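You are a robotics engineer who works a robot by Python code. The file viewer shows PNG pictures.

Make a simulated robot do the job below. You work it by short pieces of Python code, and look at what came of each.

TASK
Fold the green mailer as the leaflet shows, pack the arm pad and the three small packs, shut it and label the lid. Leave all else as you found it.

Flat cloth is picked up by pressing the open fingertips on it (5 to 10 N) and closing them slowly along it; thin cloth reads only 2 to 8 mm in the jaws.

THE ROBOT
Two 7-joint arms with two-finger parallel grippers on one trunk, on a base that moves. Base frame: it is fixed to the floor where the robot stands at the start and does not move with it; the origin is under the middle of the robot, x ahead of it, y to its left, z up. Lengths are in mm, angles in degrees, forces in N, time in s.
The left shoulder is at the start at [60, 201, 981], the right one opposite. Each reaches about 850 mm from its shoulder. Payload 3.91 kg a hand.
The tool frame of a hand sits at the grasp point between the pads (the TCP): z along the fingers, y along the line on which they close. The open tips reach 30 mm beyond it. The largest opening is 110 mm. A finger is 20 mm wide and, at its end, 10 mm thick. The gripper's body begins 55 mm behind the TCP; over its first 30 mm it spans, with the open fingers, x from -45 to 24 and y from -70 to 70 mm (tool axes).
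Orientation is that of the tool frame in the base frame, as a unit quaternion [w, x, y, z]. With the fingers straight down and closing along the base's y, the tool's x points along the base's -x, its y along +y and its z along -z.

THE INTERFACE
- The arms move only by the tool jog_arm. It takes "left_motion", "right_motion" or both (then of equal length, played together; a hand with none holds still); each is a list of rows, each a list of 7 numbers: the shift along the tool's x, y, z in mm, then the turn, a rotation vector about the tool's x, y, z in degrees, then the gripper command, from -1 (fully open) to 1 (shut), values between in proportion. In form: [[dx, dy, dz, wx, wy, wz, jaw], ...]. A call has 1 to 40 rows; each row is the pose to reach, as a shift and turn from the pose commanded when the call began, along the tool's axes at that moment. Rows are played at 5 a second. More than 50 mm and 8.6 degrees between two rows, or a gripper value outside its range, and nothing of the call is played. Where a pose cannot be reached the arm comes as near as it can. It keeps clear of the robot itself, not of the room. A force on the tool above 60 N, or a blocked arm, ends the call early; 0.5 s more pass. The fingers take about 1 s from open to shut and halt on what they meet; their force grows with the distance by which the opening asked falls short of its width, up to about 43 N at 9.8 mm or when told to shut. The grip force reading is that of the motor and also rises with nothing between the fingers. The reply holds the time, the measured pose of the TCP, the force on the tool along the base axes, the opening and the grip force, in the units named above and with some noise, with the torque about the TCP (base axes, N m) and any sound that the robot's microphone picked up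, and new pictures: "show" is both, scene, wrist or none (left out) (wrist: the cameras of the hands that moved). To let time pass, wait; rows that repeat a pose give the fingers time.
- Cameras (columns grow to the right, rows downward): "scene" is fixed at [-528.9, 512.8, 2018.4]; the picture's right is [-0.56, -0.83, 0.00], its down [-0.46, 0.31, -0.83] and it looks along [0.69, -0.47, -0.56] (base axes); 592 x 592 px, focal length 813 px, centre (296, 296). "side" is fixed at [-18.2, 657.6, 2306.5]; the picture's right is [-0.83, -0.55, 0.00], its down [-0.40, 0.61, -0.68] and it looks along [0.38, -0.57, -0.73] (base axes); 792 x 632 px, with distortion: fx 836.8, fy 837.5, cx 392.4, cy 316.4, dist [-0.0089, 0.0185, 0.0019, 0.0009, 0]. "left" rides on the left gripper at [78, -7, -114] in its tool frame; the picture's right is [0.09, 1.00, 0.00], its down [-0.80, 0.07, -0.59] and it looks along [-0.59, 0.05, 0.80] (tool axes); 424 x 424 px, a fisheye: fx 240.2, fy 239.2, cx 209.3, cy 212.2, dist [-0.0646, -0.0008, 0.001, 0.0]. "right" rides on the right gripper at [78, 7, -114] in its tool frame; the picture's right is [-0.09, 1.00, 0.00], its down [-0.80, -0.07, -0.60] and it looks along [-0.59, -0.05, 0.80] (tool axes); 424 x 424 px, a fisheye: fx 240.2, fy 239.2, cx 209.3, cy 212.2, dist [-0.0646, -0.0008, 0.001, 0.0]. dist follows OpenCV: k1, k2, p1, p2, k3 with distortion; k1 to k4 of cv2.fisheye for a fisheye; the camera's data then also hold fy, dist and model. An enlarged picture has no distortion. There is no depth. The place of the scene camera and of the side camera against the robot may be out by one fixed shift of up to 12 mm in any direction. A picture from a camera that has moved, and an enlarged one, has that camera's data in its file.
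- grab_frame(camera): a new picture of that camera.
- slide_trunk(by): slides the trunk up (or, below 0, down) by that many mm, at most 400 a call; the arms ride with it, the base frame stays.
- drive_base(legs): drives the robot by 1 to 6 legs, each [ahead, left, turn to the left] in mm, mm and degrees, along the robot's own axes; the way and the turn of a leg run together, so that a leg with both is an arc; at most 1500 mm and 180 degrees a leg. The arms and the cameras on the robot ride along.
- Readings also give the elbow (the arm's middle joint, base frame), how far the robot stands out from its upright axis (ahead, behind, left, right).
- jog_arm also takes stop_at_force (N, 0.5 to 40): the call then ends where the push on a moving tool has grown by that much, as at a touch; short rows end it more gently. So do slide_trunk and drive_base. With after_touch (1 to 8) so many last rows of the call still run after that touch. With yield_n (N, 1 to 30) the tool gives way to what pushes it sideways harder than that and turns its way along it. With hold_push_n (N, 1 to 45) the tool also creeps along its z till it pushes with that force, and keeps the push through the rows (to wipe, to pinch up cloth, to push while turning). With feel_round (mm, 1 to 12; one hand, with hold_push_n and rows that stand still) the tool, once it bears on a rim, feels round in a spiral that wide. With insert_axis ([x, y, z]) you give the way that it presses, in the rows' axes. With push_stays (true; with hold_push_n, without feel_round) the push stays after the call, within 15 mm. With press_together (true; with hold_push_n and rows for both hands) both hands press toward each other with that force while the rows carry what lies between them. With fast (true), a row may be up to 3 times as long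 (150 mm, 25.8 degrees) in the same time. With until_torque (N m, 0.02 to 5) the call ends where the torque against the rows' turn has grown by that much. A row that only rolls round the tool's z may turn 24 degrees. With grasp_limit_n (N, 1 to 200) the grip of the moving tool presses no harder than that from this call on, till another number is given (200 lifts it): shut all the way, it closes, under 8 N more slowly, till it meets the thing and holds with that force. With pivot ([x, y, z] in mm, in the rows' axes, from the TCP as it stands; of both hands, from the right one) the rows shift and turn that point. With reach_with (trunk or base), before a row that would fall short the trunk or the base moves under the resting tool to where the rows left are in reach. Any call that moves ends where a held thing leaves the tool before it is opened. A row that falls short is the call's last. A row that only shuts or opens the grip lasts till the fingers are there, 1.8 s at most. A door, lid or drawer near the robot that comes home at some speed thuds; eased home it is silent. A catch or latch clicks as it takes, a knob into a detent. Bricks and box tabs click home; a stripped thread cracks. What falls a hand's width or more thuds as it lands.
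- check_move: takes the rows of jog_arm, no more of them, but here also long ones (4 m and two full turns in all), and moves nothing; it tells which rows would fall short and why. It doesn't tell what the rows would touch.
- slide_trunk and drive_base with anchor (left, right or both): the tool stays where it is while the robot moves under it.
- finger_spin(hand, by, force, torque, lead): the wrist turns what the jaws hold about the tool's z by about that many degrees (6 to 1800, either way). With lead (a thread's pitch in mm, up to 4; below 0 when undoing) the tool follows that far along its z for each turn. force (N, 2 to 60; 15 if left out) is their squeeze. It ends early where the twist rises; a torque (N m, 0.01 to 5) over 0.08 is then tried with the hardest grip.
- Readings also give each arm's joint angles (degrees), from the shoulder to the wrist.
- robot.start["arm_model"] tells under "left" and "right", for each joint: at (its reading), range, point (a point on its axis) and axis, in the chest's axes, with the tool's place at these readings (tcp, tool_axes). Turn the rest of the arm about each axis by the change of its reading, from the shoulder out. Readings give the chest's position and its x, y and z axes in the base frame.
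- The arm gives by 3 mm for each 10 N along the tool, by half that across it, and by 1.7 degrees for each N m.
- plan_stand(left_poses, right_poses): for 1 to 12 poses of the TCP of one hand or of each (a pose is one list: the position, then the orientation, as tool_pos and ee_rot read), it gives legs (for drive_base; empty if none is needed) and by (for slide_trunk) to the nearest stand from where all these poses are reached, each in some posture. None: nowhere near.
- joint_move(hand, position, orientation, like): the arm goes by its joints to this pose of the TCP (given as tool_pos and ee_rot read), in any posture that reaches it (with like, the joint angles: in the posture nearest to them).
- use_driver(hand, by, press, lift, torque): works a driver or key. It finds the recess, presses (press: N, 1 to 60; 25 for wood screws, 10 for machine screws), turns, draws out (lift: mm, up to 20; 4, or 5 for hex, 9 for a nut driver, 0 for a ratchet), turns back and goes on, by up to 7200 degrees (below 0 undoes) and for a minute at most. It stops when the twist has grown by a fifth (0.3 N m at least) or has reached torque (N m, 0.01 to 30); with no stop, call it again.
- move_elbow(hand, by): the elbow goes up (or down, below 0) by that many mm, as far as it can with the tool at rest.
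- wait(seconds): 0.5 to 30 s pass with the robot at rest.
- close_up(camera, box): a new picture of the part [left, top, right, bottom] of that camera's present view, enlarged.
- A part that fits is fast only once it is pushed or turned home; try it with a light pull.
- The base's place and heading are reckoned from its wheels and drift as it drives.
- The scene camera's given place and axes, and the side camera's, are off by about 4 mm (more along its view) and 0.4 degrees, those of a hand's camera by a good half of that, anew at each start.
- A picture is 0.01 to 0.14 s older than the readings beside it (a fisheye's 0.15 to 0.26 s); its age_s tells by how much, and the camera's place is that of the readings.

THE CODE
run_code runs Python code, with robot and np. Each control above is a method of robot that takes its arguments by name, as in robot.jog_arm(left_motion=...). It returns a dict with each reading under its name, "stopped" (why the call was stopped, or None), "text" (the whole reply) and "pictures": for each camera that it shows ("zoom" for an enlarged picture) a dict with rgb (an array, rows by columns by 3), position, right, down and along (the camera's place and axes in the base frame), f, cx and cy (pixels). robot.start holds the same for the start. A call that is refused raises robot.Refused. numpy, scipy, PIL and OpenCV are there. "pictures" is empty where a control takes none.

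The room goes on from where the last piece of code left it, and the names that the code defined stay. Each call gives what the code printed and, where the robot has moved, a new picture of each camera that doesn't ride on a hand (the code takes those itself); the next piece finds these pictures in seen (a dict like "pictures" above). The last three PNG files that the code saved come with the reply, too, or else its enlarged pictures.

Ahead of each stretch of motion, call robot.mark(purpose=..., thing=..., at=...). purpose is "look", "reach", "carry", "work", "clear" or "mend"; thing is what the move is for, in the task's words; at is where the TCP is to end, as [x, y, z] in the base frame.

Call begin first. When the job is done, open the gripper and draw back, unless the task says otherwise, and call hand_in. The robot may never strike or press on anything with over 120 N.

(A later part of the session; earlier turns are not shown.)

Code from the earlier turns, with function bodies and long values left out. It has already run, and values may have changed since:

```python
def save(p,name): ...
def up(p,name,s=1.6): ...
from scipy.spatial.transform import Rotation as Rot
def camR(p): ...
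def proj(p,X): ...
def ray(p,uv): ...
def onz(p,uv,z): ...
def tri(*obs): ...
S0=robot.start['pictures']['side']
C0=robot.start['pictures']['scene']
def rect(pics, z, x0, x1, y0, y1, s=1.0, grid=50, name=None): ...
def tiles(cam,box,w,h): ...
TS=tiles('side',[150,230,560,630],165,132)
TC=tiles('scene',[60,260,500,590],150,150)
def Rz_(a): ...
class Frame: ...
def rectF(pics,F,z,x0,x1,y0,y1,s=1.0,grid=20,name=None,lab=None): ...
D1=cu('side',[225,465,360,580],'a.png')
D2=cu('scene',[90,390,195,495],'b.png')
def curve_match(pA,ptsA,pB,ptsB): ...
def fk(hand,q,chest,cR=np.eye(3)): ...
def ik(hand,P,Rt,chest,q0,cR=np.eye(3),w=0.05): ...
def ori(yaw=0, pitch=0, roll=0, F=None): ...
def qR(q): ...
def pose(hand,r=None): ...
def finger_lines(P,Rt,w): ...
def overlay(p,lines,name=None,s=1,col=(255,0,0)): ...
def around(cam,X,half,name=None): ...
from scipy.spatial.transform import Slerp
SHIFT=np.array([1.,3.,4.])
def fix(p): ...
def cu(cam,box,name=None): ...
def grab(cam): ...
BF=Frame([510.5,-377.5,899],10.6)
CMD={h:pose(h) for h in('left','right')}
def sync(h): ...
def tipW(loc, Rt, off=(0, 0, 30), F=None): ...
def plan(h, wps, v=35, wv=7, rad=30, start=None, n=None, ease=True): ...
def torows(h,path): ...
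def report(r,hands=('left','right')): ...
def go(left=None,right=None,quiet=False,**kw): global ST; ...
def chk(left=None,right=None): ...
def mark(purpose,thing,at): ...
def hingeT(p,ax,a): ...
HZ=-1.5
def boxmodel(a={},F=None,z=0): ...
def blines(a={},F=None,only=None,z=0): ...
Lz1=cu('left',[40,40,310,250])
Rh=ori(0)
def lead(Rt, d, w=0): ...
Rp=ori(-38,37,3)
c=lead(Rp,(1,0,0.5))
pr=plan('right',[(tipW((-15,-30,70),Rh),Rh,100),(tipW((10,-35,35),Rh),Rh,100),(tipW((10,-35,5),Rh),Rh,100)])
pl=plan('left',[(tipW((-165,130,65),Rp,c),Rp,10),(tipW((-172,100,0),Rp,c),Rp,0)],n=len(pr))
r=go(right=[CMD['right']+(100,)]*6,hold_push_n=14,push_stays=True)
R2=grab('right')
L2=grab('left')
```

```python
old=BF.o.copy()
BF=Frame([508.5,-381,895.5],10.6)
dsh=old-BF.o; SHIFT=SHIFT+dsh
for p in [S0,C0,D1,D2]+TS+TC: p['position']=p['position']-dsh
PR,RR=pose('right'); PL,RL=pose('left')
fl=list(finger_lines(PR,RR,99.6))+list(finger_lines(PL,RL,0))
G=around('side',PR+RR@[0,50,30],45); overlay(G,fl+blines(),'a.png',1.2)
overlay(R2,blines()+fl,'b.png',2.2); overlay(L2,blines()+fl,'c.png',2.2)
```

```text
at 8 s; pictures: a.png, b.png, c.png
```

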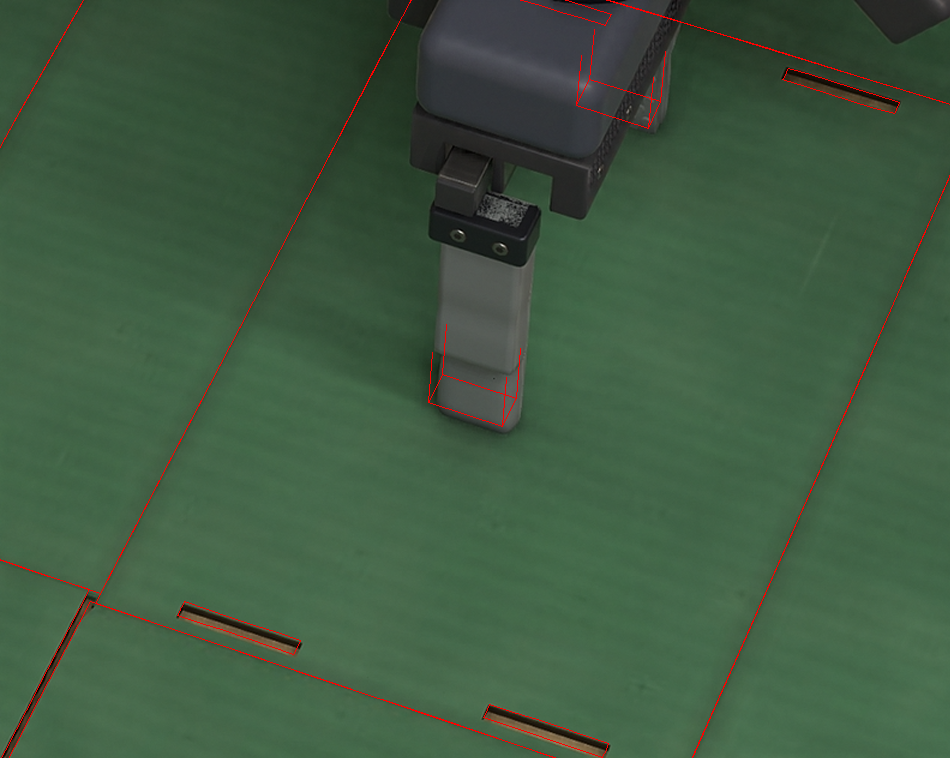

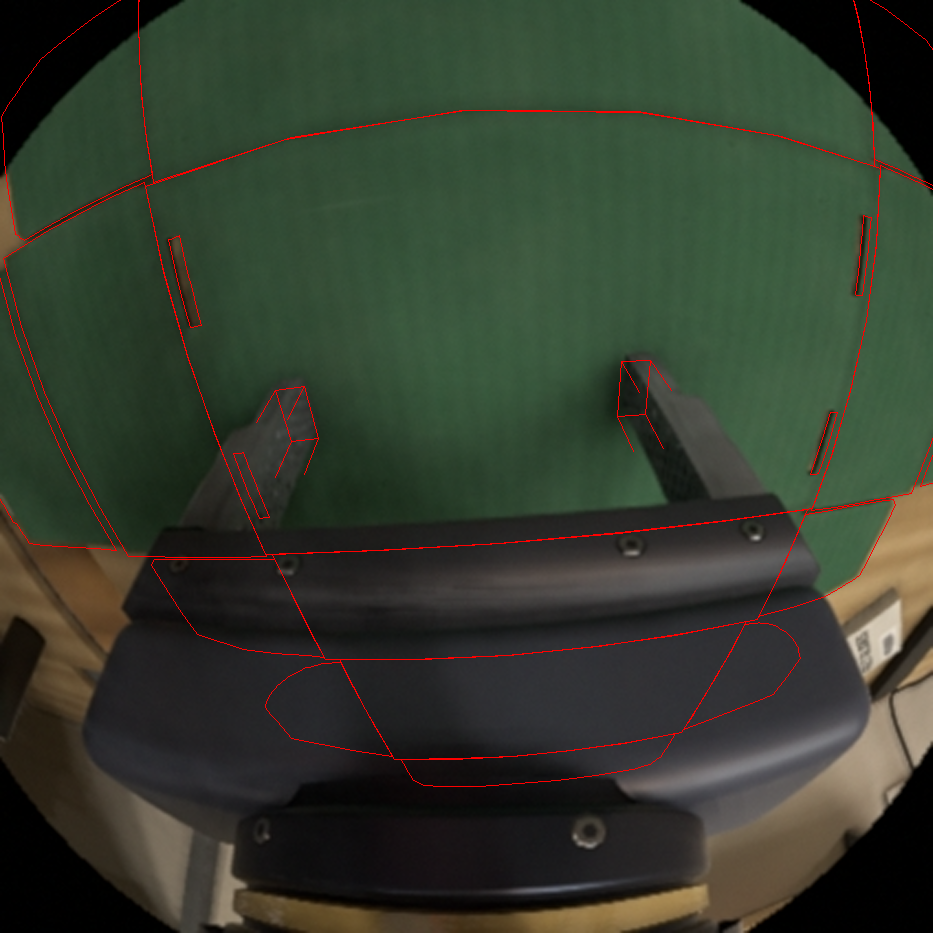

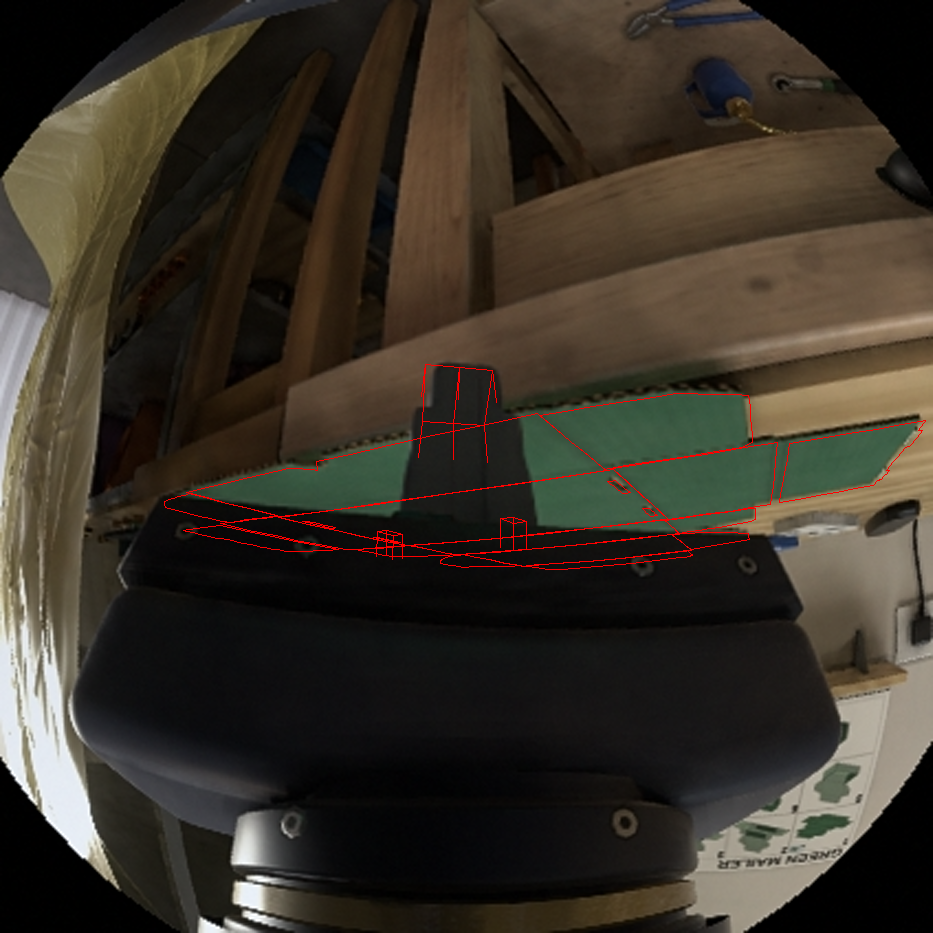

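```python
old=BF.o.copy(); BF=Frame([510.5,-382.3,895.5],10.6); dsh=old-BF.o; SHIFT=SHIFT+dsh
for p in [S0,C0,D1,D2]+TS+TC: p['position']=p['position']-dsh
HC={'right':np.array([-1.5,-1.7,0]),'left':np.array([-0.7,-1.9,0])}
def fixh(p,cam):
    if cam in HC: p['position']=np.array(p['position'],float)+pose(cam)[1]@HC[cam]
    return p
def cu(cam,box,name=None):
    p=fixh(fix(robot.close_up(camera=cam,box=box)['pictures']['zoom']),cam)
    if name: save(p,name)
    return p
def grab(cam): return fixh(fix(robot.grab_frame(camera=cam)['pictures'][cam]),cam)
def wallpt(phi,r,v,side=-1,t=1.5):
    a=np.radians(phi); return np.array([side*(76.3+r*np.cos(a)+t*np.sin(a)),v,HZ+r*np.sin(a)-t*np.cos(a)])
s=17; ce=c-[0,0,s]; dz=BF.R.T@Rp[:,2]; ramp=90-np.degrees(np.arctan2(dz[0],-dz[2])); rr=80.7-s*np.hypot(dz[0],dz[2]); vt=100+dz[1]*s
wps=[(tipW(wallpt(0,80.7,100)+[-10,0,-3],Rp,ce),Rp,0,6)]
wps+=[(tipW(wallpt(a,80.7,100),Rp,ce),Rp,0,3) for a in np.linspace(0,ramp,8)]
wps+=[(tipW(wallpt(a,rr,vt),Rp,c),Rp,0,3) for a in np.linspace(ramp+7,112,8)]
pl=plan('left',wps,v=11)
r=chk(pl)
if 'every row' in r['text']:
    mark('work','green mailer',pl[-1][0])
    r=go(pl+[pl[-1]]*2); print(r['text'])
    G=around('side',BF.w((-40,20,40)),90); overlay(G,blines({'front':112},only=['front','eFL','eFR','base']),'a.png',1.2)
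    R3=grab('right'); overlay(R3,blines({'front':112},only=['front','eFL','eFR','base']),'b.png',2)
```

```text
18 rows: every row is in reach
t 12.5 stopped: None
  left tip [-65.2  92.3  57.1] err [-0.8  0.8  3.9] 0.3 deg F [-1.9  1.3  3.2] w 0.2 gf 31.5 elb [-248.7  427.6  407. ]
  > left joints allow a turn about the tool's z of: [250.0, -140.0]
time: 12.5
left_tool_pos: [412.6, -296.6, 976.5]
left_ee_rot: [0.316, 0.217, 0.922, -0.051]
left_force: [-2.1, 0.9, 3.2]
left_mean force: [-2.32, -0.32, 3.98]
left_torque: [-0.03, -0.05, -0.01]
left_width: 0.2
left_finger_force: 31.5
left_joint angles: [-65.9, 33.8, -5.9, 105.9, -50.7, 37.5, 69.5]
left_elbow: [187.4, -7.7, 1302.5]
right_tool_pos: [526.8, -410.0, 924.0]
right_ee_rot: [0.004, -0.088, 0.996, 0.0]
right_force: [0.8, -0.4, 13.9]
right_mean force: [0.5, 0.03, 13.49]
right_still pressing with: 14
right_torque: [0.11, 0.12, -0.1]
right_width: 99.6
right_finger_force: 0.2
right_joint angles: [10.7, 24.8, 12.7, 93.5, -28.2, 65.0, 3.2]
right_elbow: [250.2, -473.2, 1259.5]
left joints allow a turn about the tool's z of: [250.0, -140.0]
trunk travel left (down, up): [-425.0, 165.0]
robot x, y, heading: [51.1, -145.1, -0.2]
stands out: [524.0, 287.0, 293.0, 401.0]
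chest position: [51.0, -143.0, 980.4]
chest axes: [[1.0, -0.0035, -0.0005], [0.0035, 1.0, 0.0006], [0.0005, -0.0006, 1.0]]
at 13 s; pictures: scene, side, a.png, b.png
```

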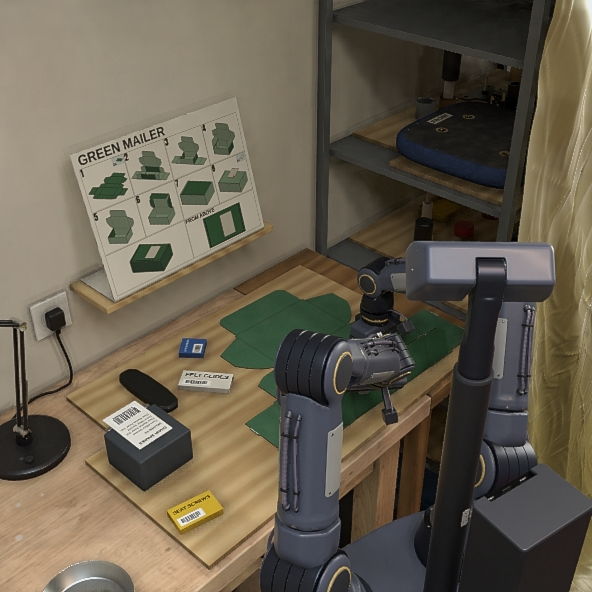

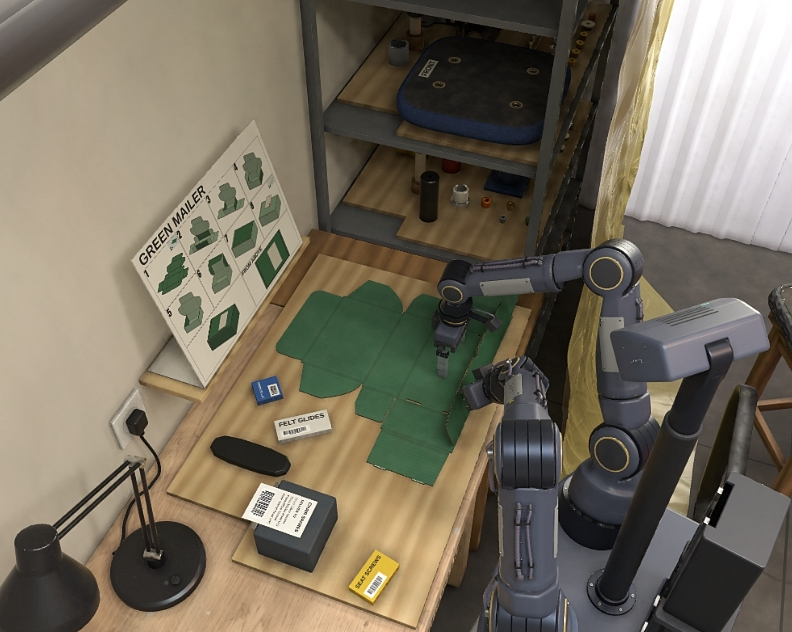

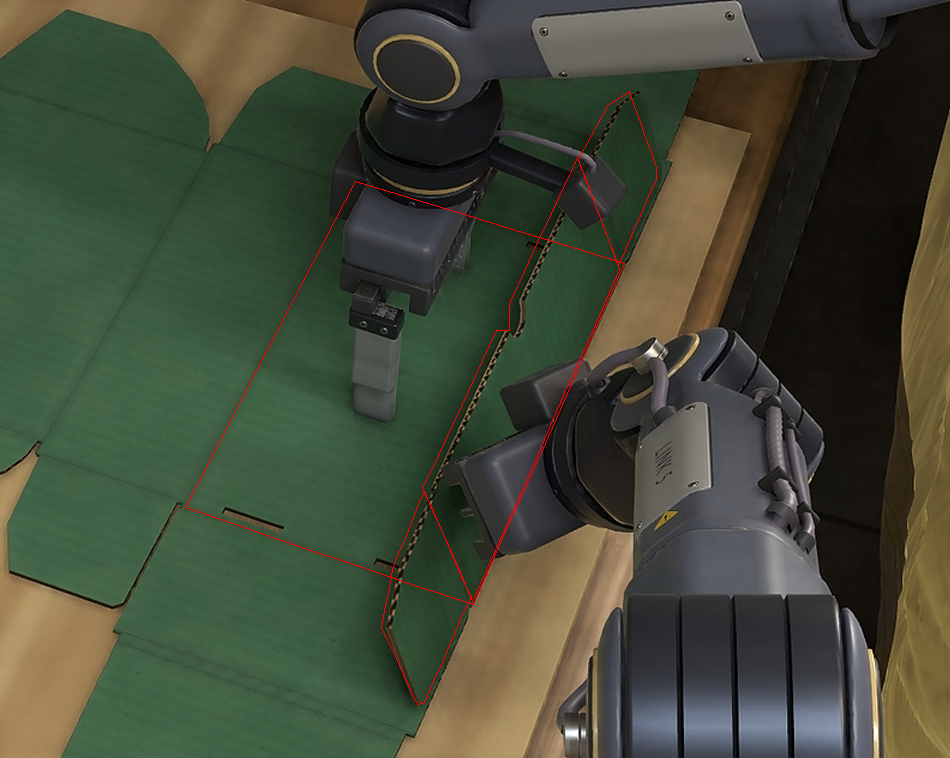

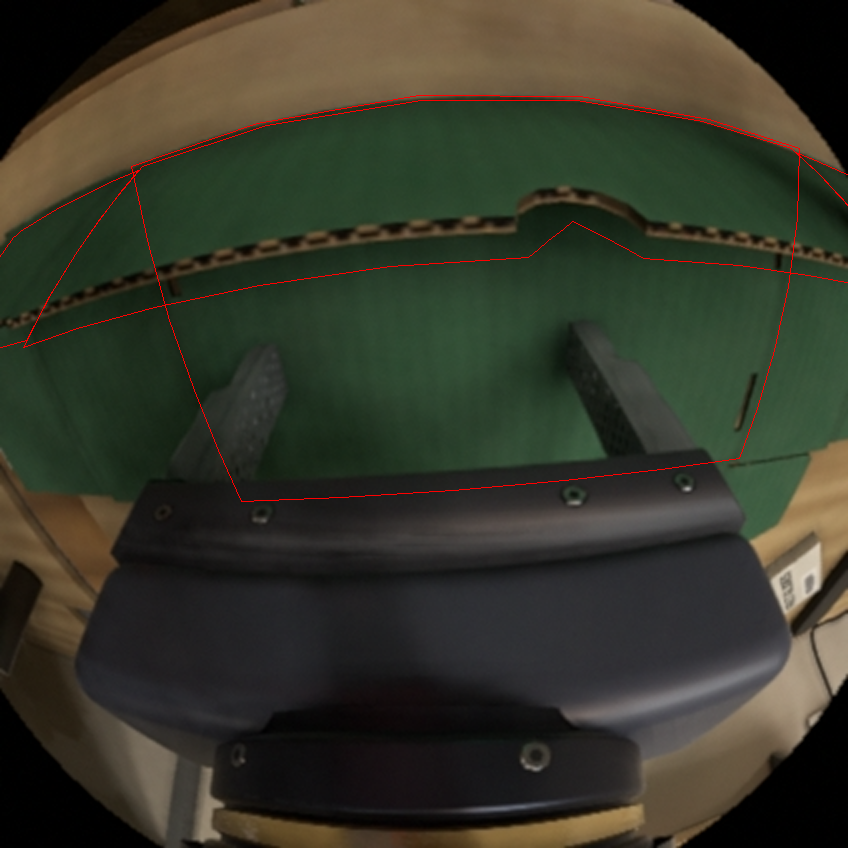

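```python
def hinge_angle(p,uv,u0,rad,side=-1):
    # angle of a wall about an axis along v, from a pixel on its top inner edge
    o,d=ray(p,uv); o=BF.l(o); d=BF.R.T@d
    a=d[0]**2+d[2]**2; ou=o[0]-u0; oz=o[2]-HZ; b=ou*d[0]+oz*d[2]; cc=ou*ou+oz*oz-rad*rad
    t=(-b-np.sqrt(b*b-a*cc))/a; X=o+d*t
    return np.degrees(np.arctan2(X[2]-HZ,side*(X[0]-u0))),X
print(hinge_angle(R3,(400/2,234/2),-76.3,80.7))
pl=plan('left',[(tipW(wallpt(90,rr,vt),Rp,c),Rp,0),(tipW(wallpt(68,rr,vt+5),Rp,c),Rp,0)],v=16)
mark('clear','green mailer',pl[-1][0])
r=go(pl)
G=around('side',BF.w((-40,20,40)),90); overlay(G,blines({'front':90},only=['front','eFL','eFR','base']),'a.png',1.2)
R3=grab('right'); overlay(R3,blines({'front':90},only=['front','eFL','eFR','base']),'b.png',2)
```

```text
(np.float64(108.84941380188462), array([-50.2, -29.2,  74.9]))
t 14.0 stopped: None
  left tip [-115.2   98.1   53.2] err [-2.3  1.4  1.2] 0.3 deg F [-1.  -0.1 -0.2] w 0.2 gf 31.1 elb [-267.9  431.3  414.7]
  > left joints allow a turn about the tool's z of: [260.0, -120.0]
at 14 s; pictures: scene, side, a.png, b.png
```

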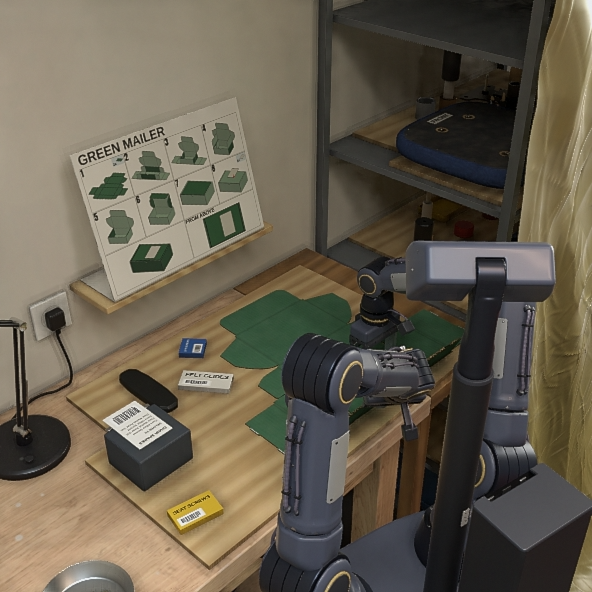

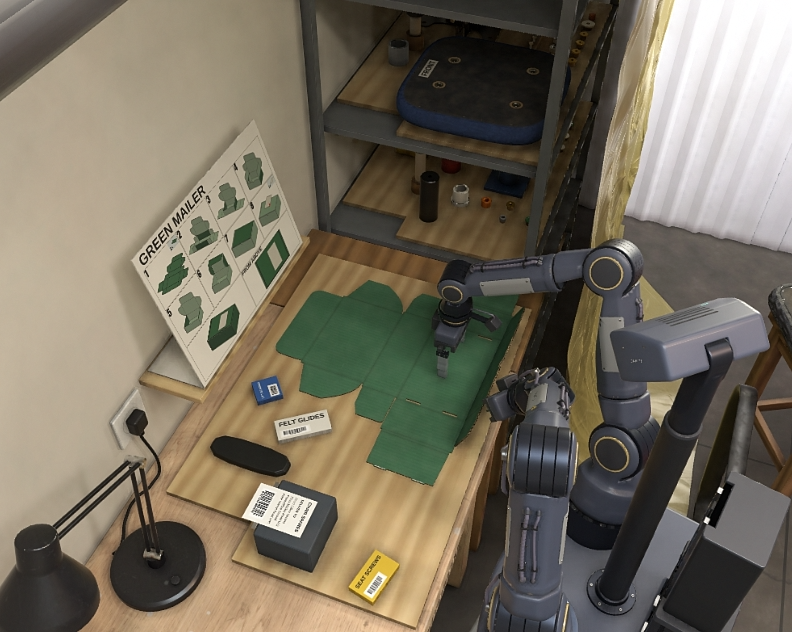

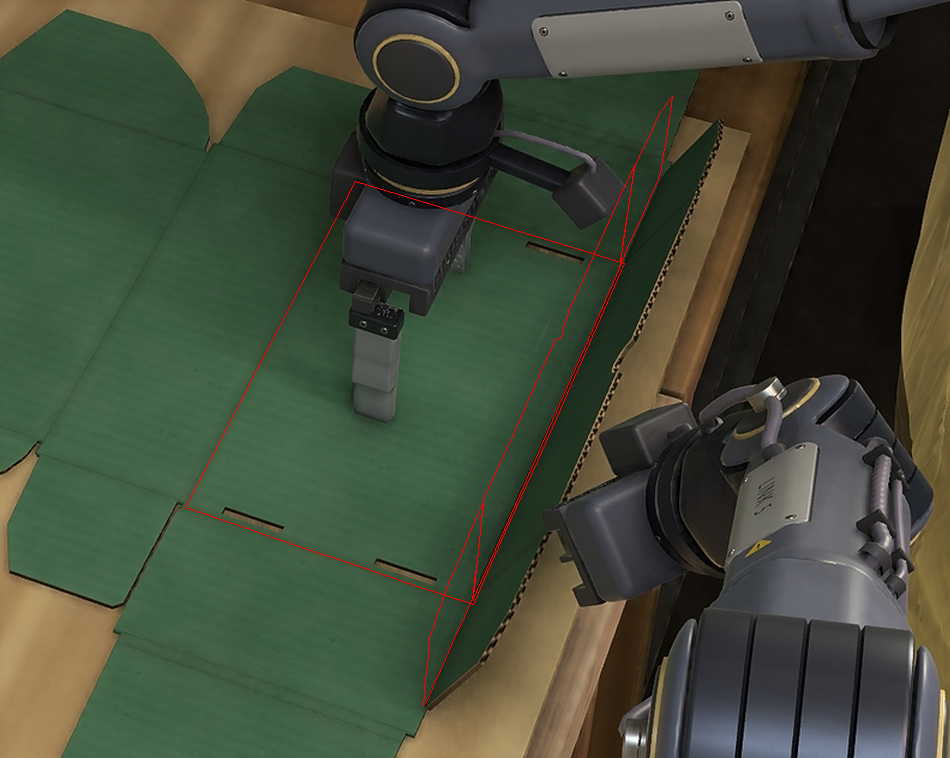

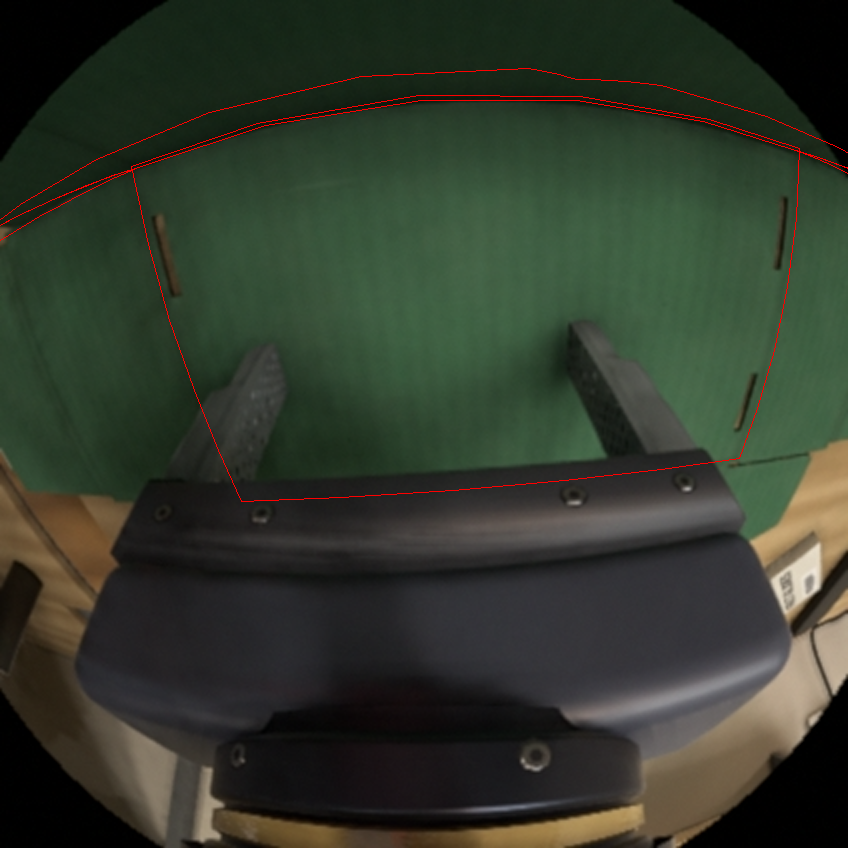

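```python
def ang_from(p,uv,fn,lo,hi):
    # fn(angle)-> list of 3D points of an edge; find the angle whose edge passes through pixel uv
    best=[]
    for a in np.arange(lo,hi,0.25):
        E=fn(a); P=np.concatenate([np.linspace(E[i],E[i+1],60) for i in range(len(E)-1)])
        best.append((np.min(np.linalg.norm(proj(p,P)-uv,axis=1)),a))
    return min(best)
fe=lambda a:[BF.w(wallpt(a,80.7,v,t=0)) for v in(-117,117)]
print(ang_from(G,np.array([573,480])/1.2,fe,30,140),ang_from(G,np.array([672,240])/1.2,fe,30,140))
L3=cu('left',[130,130,310,280]); up(L3,'a.png',2)
```

```text
(np.float64(1.43711648517478), np.float64(66.25)) (np.float64(1.0162370127818448), np.float64(67.75))
at 14 s; pictures: a.png
```

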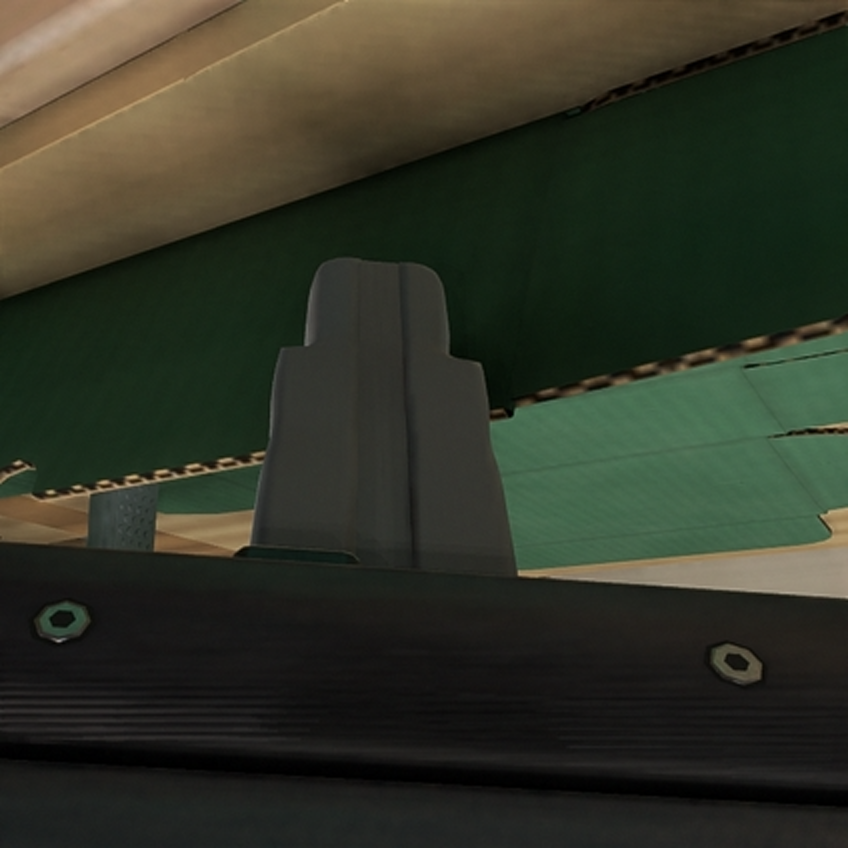

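```python
r=robot.wait(seconds=1.0); ST=r; print(r['text']); print(BF.R.T@np.array(r['left_force']))
```

```text
time: 15.0
left_tool_pos: [362.5, -300.3, 972.7]
left_ee_rot: [0.314, 0.217, 0.923, -0.051]
left_force: [-1.4, 0.0, -0.4]
left_mean force: [-1.02, 0.02, 0.18]
left_torque: [-0.01, 0.02, -0.03]
left_width: 0.2
left_finger_force: 31.8
left_joint angles: [-72.6, 32.3, -5.4, 110.0, -51.2, 39.8, 76.8]
left_elbow: [167.8, -7.6, 1310.2]
right_tool_pos: [526.8, -409.9, 924.0]
right_ee_rot: [0.004, -0.089, 0.996, 0.0]
right_force: [-0.6, -0.1, 13.7]
right_mean force: [0.18, -0.16, 13.9]
right_still pressing with: 14
right_torque: [0.08, 0.11, -0.11]
right_width: 99.6
right_finger_force: 0.0
right_joint angles: [10.6, 24.8, 12.7, 93.5, -28.2, 65.0, 3.2]
right_elbow: [250.2, -473.2, 1259.5]
trunk travel left (down, up): [-425.0, 165.0]
robot x, y, heading: [51.0, -145.1, -0.2]
stands out: [524.0, 287.0, 290.0, 401.0]
chest position: [51.0, -143.1, 980.3]
chest axes: [[1.0, -0.0035, -0.0006], [0.0035, 1.0, 0.0006], [0.0006, -0.0006, 1.0]]
[-1.4  0.3 -0.4]
at 15 s; pictures: scene, side
```

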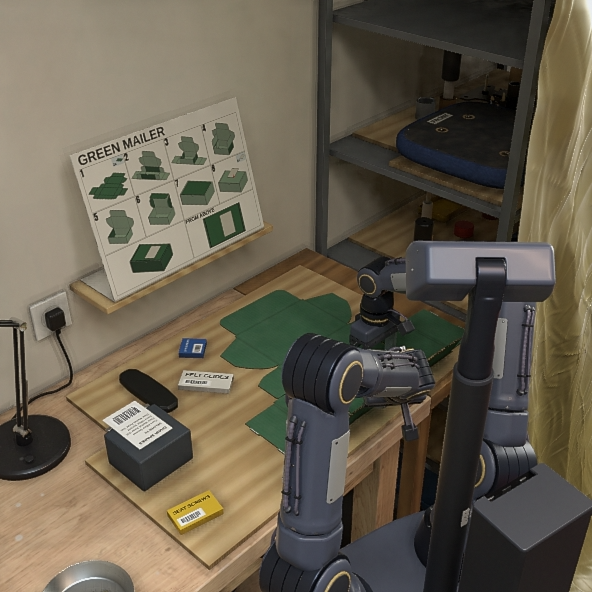

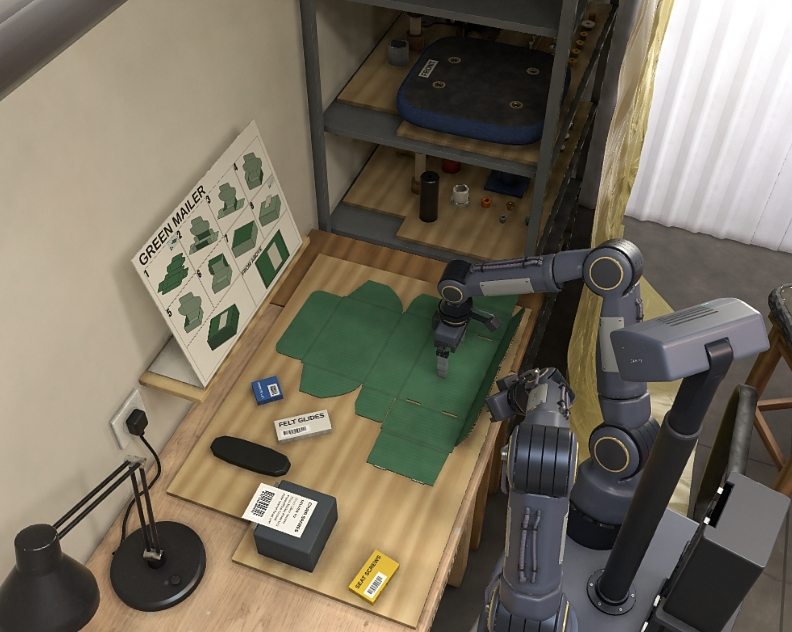

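```python
sync('left')
def corners(w=0,half=9):
    return np.array([[sx*half,sy*(w/2+half),30.] for sx in(-1,1) for sy in(-1,1)])
def on_plane(pt,n,Rt,c,w=0):
    # put tool point c at pt (box frame), lifted along normal n so no tip corner goes through the plane
    nw=BF.R@np.array(n,float); d=(corners(w)-c)@Rt.T@nw
    return tipW(pt,Rt,c)-nw*min(0,d.min())
def wn(a,side=-1): a=np.radians(a); return np.array([side*np.sin(a),0,-np.cos(a)])
Rp2=ori(-45,30,0)
sl=Slerp([0,1],Rot.from_matrix([Rp,Rp2]))
As=np.linspace(75,152,12)
wps=[]
for i,a in enumerate(As):
    Rt=sl(i/11).as_matrix(); wps.append((on_plane(wallpt(a,66,100),wn(a),Rt,c),Rt,0,3))
pl=plan('left',wps,v=14)
r=chk(pl)
if 'every row' in r['text']:
    mark('work','green mailer',pl[-1][0])
    r=go(pl+[pl[-1]]*3); print(BF.R.T@np.array(r['left_mean force']))
    G=around('side',BF.w((-40,20,40)),90); overlay(G,blines({'front':152},only=['front','eFL','eFR','base']),'a.png',1.2)
    R3=grab('right'); overlay(R3,blines({'front':152},only=['front','eFL','eFR','base']),'b.png',2)
```

```text
8 rows: every row is in reach
t 17.2 stopped: None
  left tip [-33.8  97.   33.7] err [-2.  -1.8  4.8] 0.8 deg F [-6.6  0.4 10. ] w 0.2 gf 31.8 elb [-194.8  440.6  393.4]
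  > left joints allow a turn about the tool's z of: [240.0, -180.0]
[-7.2  1.  11.1]
at 17 s; pictures: scene, side, a.png, b.png
```

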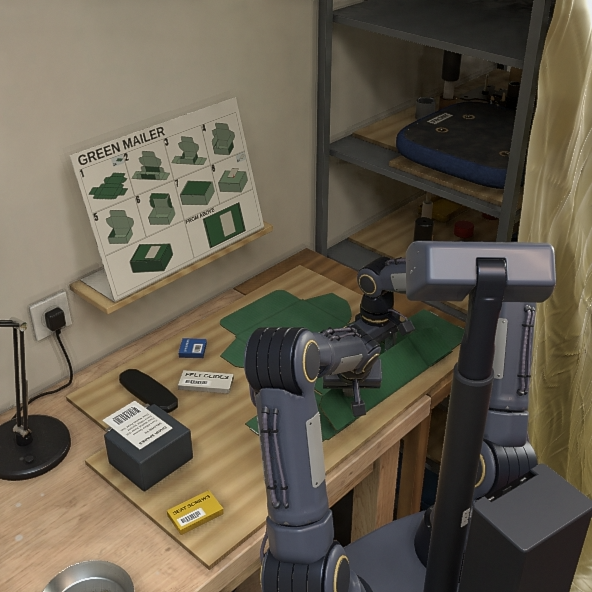

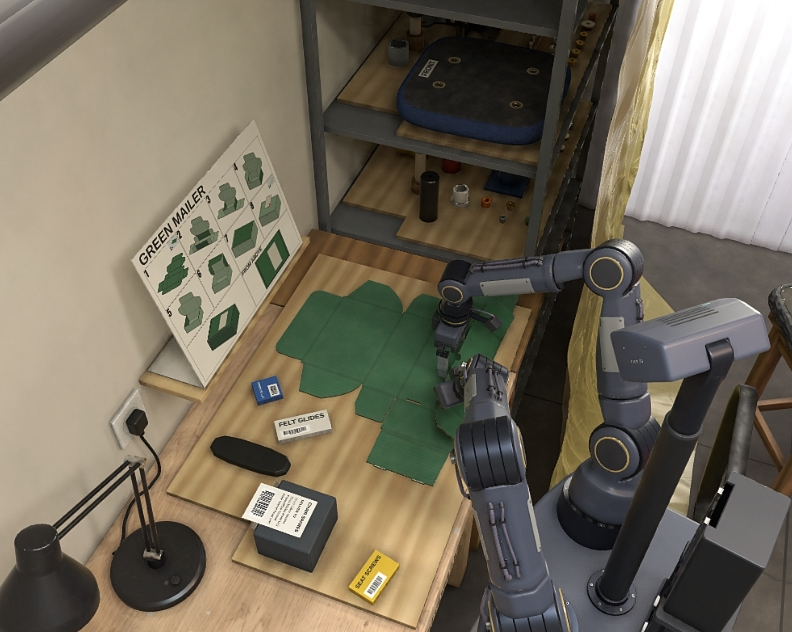

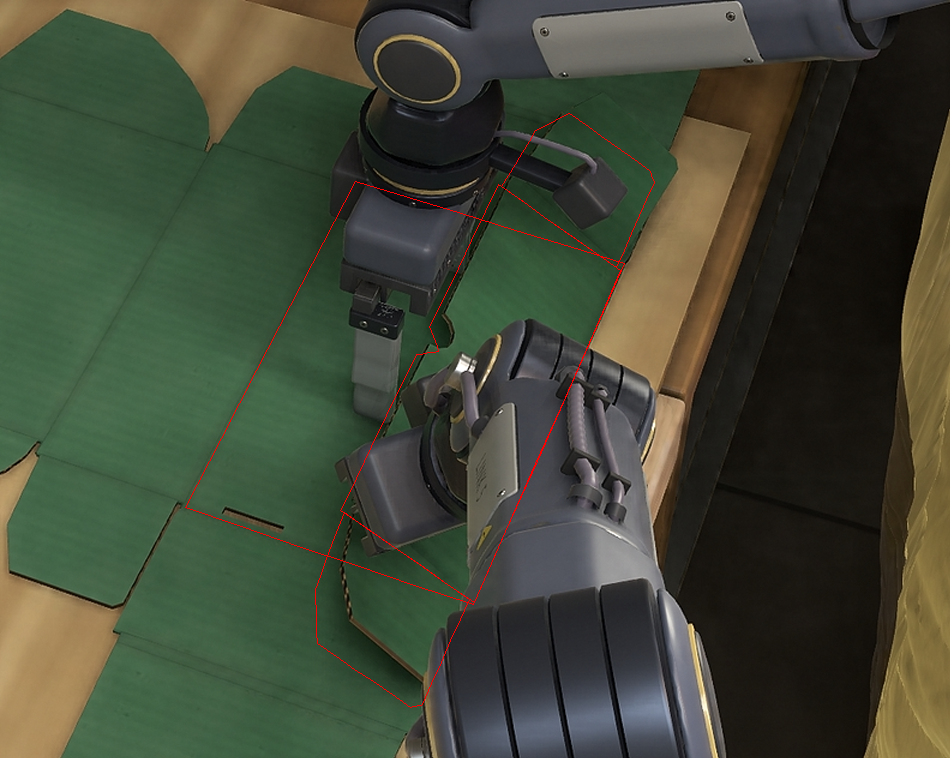

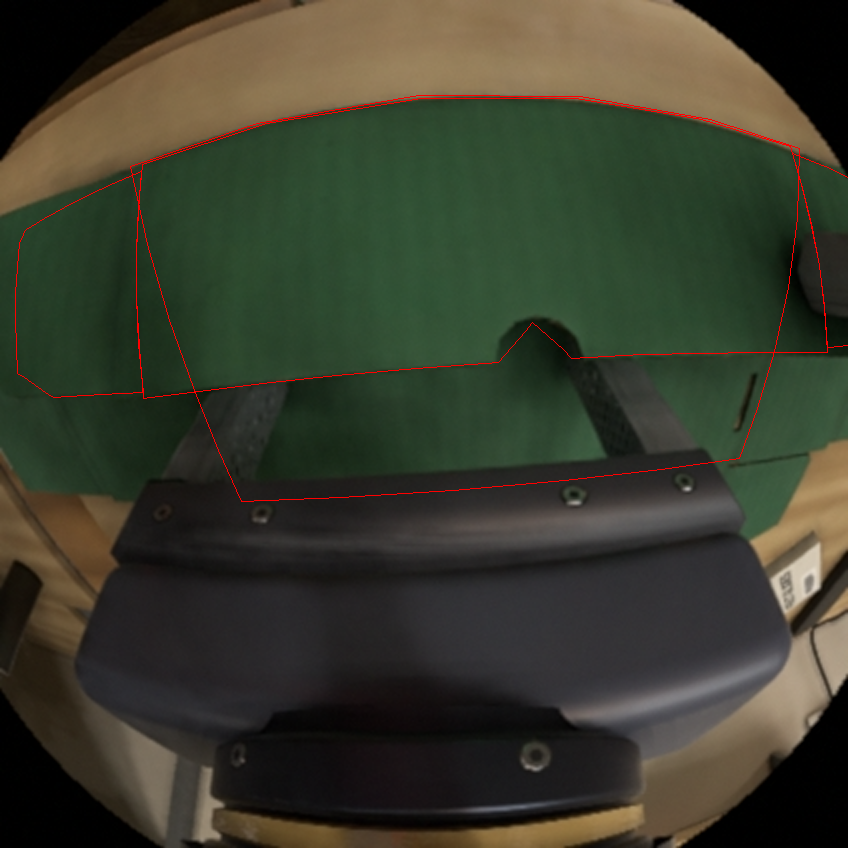

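```python
wps=[(on_plane(wallpt(a,r_,100),wn(a),Rp2,c),Rp2,0,5) for a,r_ in[(135,66),(118,66),(100,67),(85,69),(70,72)]]
pl=plan('left',wps,v=18)
mark('clear','green mailer',pl[-1][0])
r=go(pl+[pl[-1]]*2); print(BF.R.T@np.array(r['left_mean force']))
G=around('side',BF.w((-40,20,40)),90); overlay(G,blines({'front':90},only=['front','eFL','eFR','base']),'a.png',1.2)
R3=grab('right'); overlay(R3,blines({'front':90},only=['front','eFL','eFR','base']),'b.png',2)
```

```text
t 19.3 stopped: None
  left tip [-112.    99.    61.7] err [ 2.3 -0.1  0.6] 0.2 deg F [ 0.1  0.3 -0.5] w 0.2 gf 31.7 elb [-234.7  457.5  409.2]
  > left joints allow a turn about the tool's z of: [240.0, -160.0]
[ 0.  -0.   0.2]
at 19 s; pictures: scene, side, a.png, b.png
```

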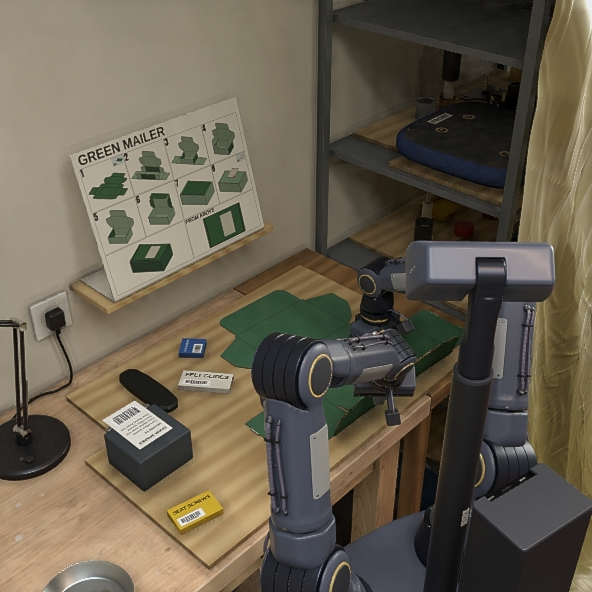

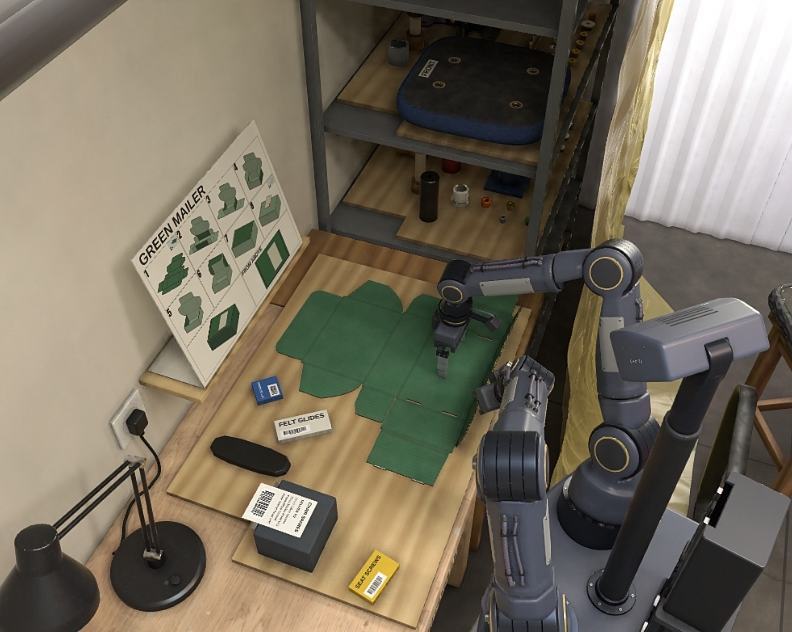

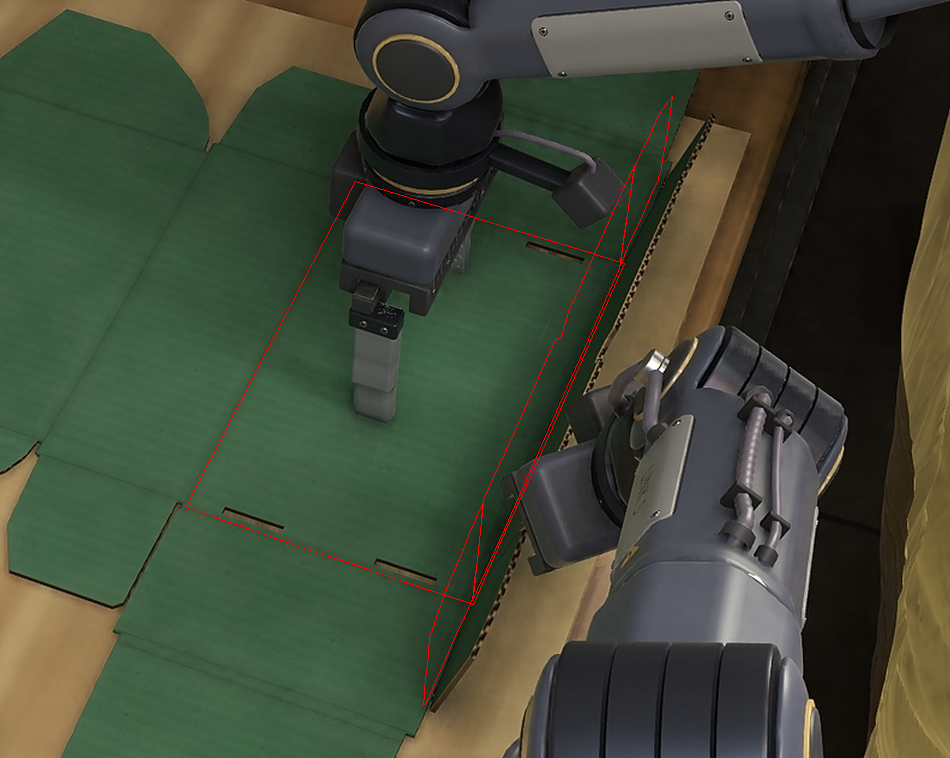

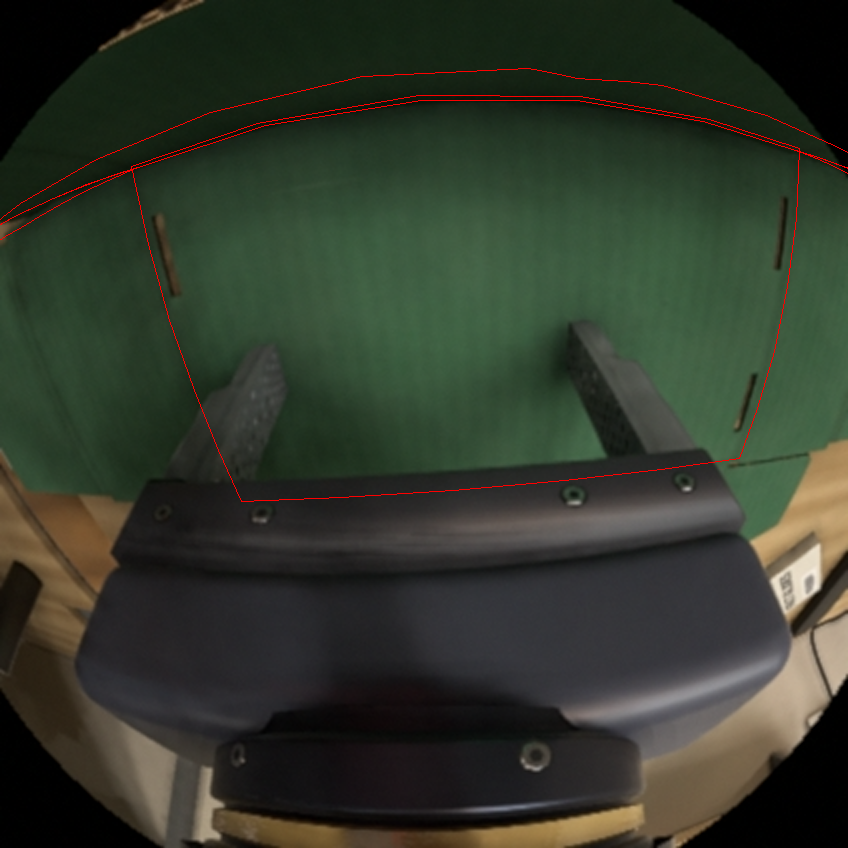

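```python
print(ang_from(G,np.array([660,232])/1.2,fe,30,140),ang_from(G,np.array([622,322])/1.2,fe,30,140))
overlay(around('side',BF.w((-76,100,40)),55),blines({'front':73},only=['front','eFL','eFR','base']),'a.png',1.2)
```

```text
(np.float64(0.2881482693804924), np.float64(72.75)) (np.float64(1.5193610287180164), np.float64(72.5))
at 19 s; pictures: a.png
```

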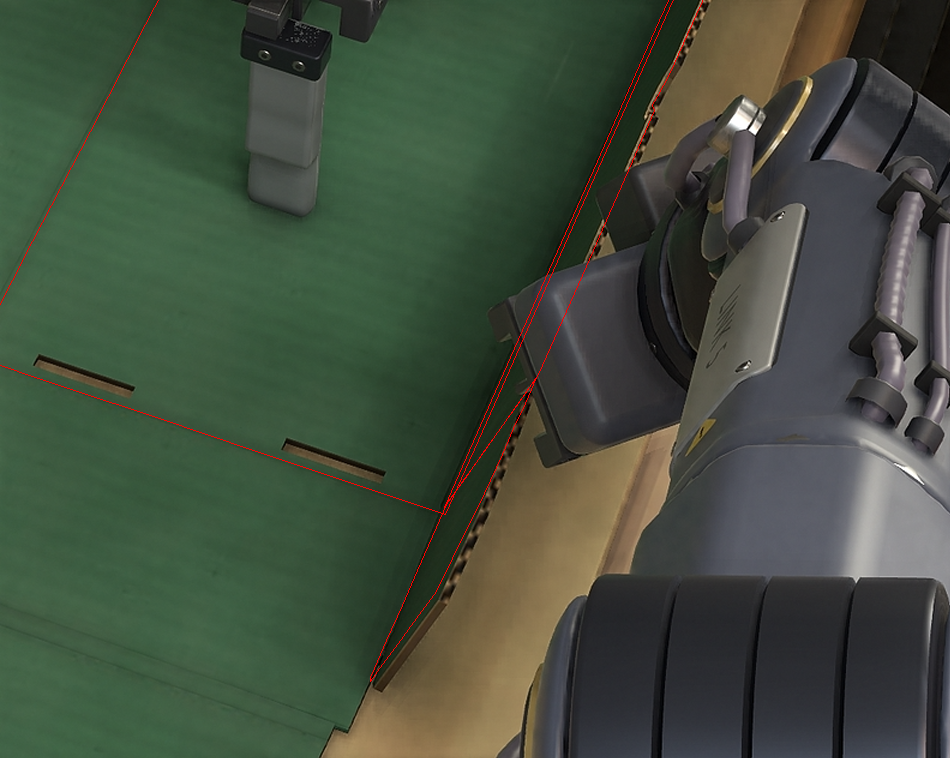

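```python
sync('left')
W=80; Re=ori(0,0,-4); pad=np.array([0,W/2,30.])
Rm=ori(-25,15,-2)
wps=[(tipW((-122,130,110),Rp2),Rp2,20,25),(tipW((-20,175,115),Rm),Rm,W,50),(tipW((112,196,60),Re,pad),Re,W,30),(tipW((112,195,6),Re,pad),Re,W)]
pl=plan('left',wps,v=36)
r=chk(pl)
if 'every row' in r['text']:
    mark('reach','green mailer',pl[-1][0])
    r=go(pl+[pl[-1]])
    PL,RL=pose('left'); print('pad edge',BF.l(PL+RL@[0,r['left_width']/2,30]))
    Lq=cu('left',[120,90,360,260]); overlay(Lq,blines({'front':73})+list(finger_lines(PL,RL,r['left_width'])),'a.png',2.4)
    G=around('side',BF.w((112,190,0)),30); overlay(G,blines({'front':73})+list(finger_lines(PL,RL,r['left_width'])),'b.png',1.2)
```

```text
12 rows: every row is in reach
t 22.2 stopped: None
  left tip [111.  156.6   7.6] err [-1.   1.5 -1.2] 0.1 deg F [ 0.  -0.5 -0.2] w 80.4 gf 0.1 elb [-96.6 394.  321. ]
  > left joints allow a turn about the tool's z of: [240.0, -150.0]
pad edge [111.  196.8   4.8]
at 22 s; pictures: scene, side, a.png, b.png
```

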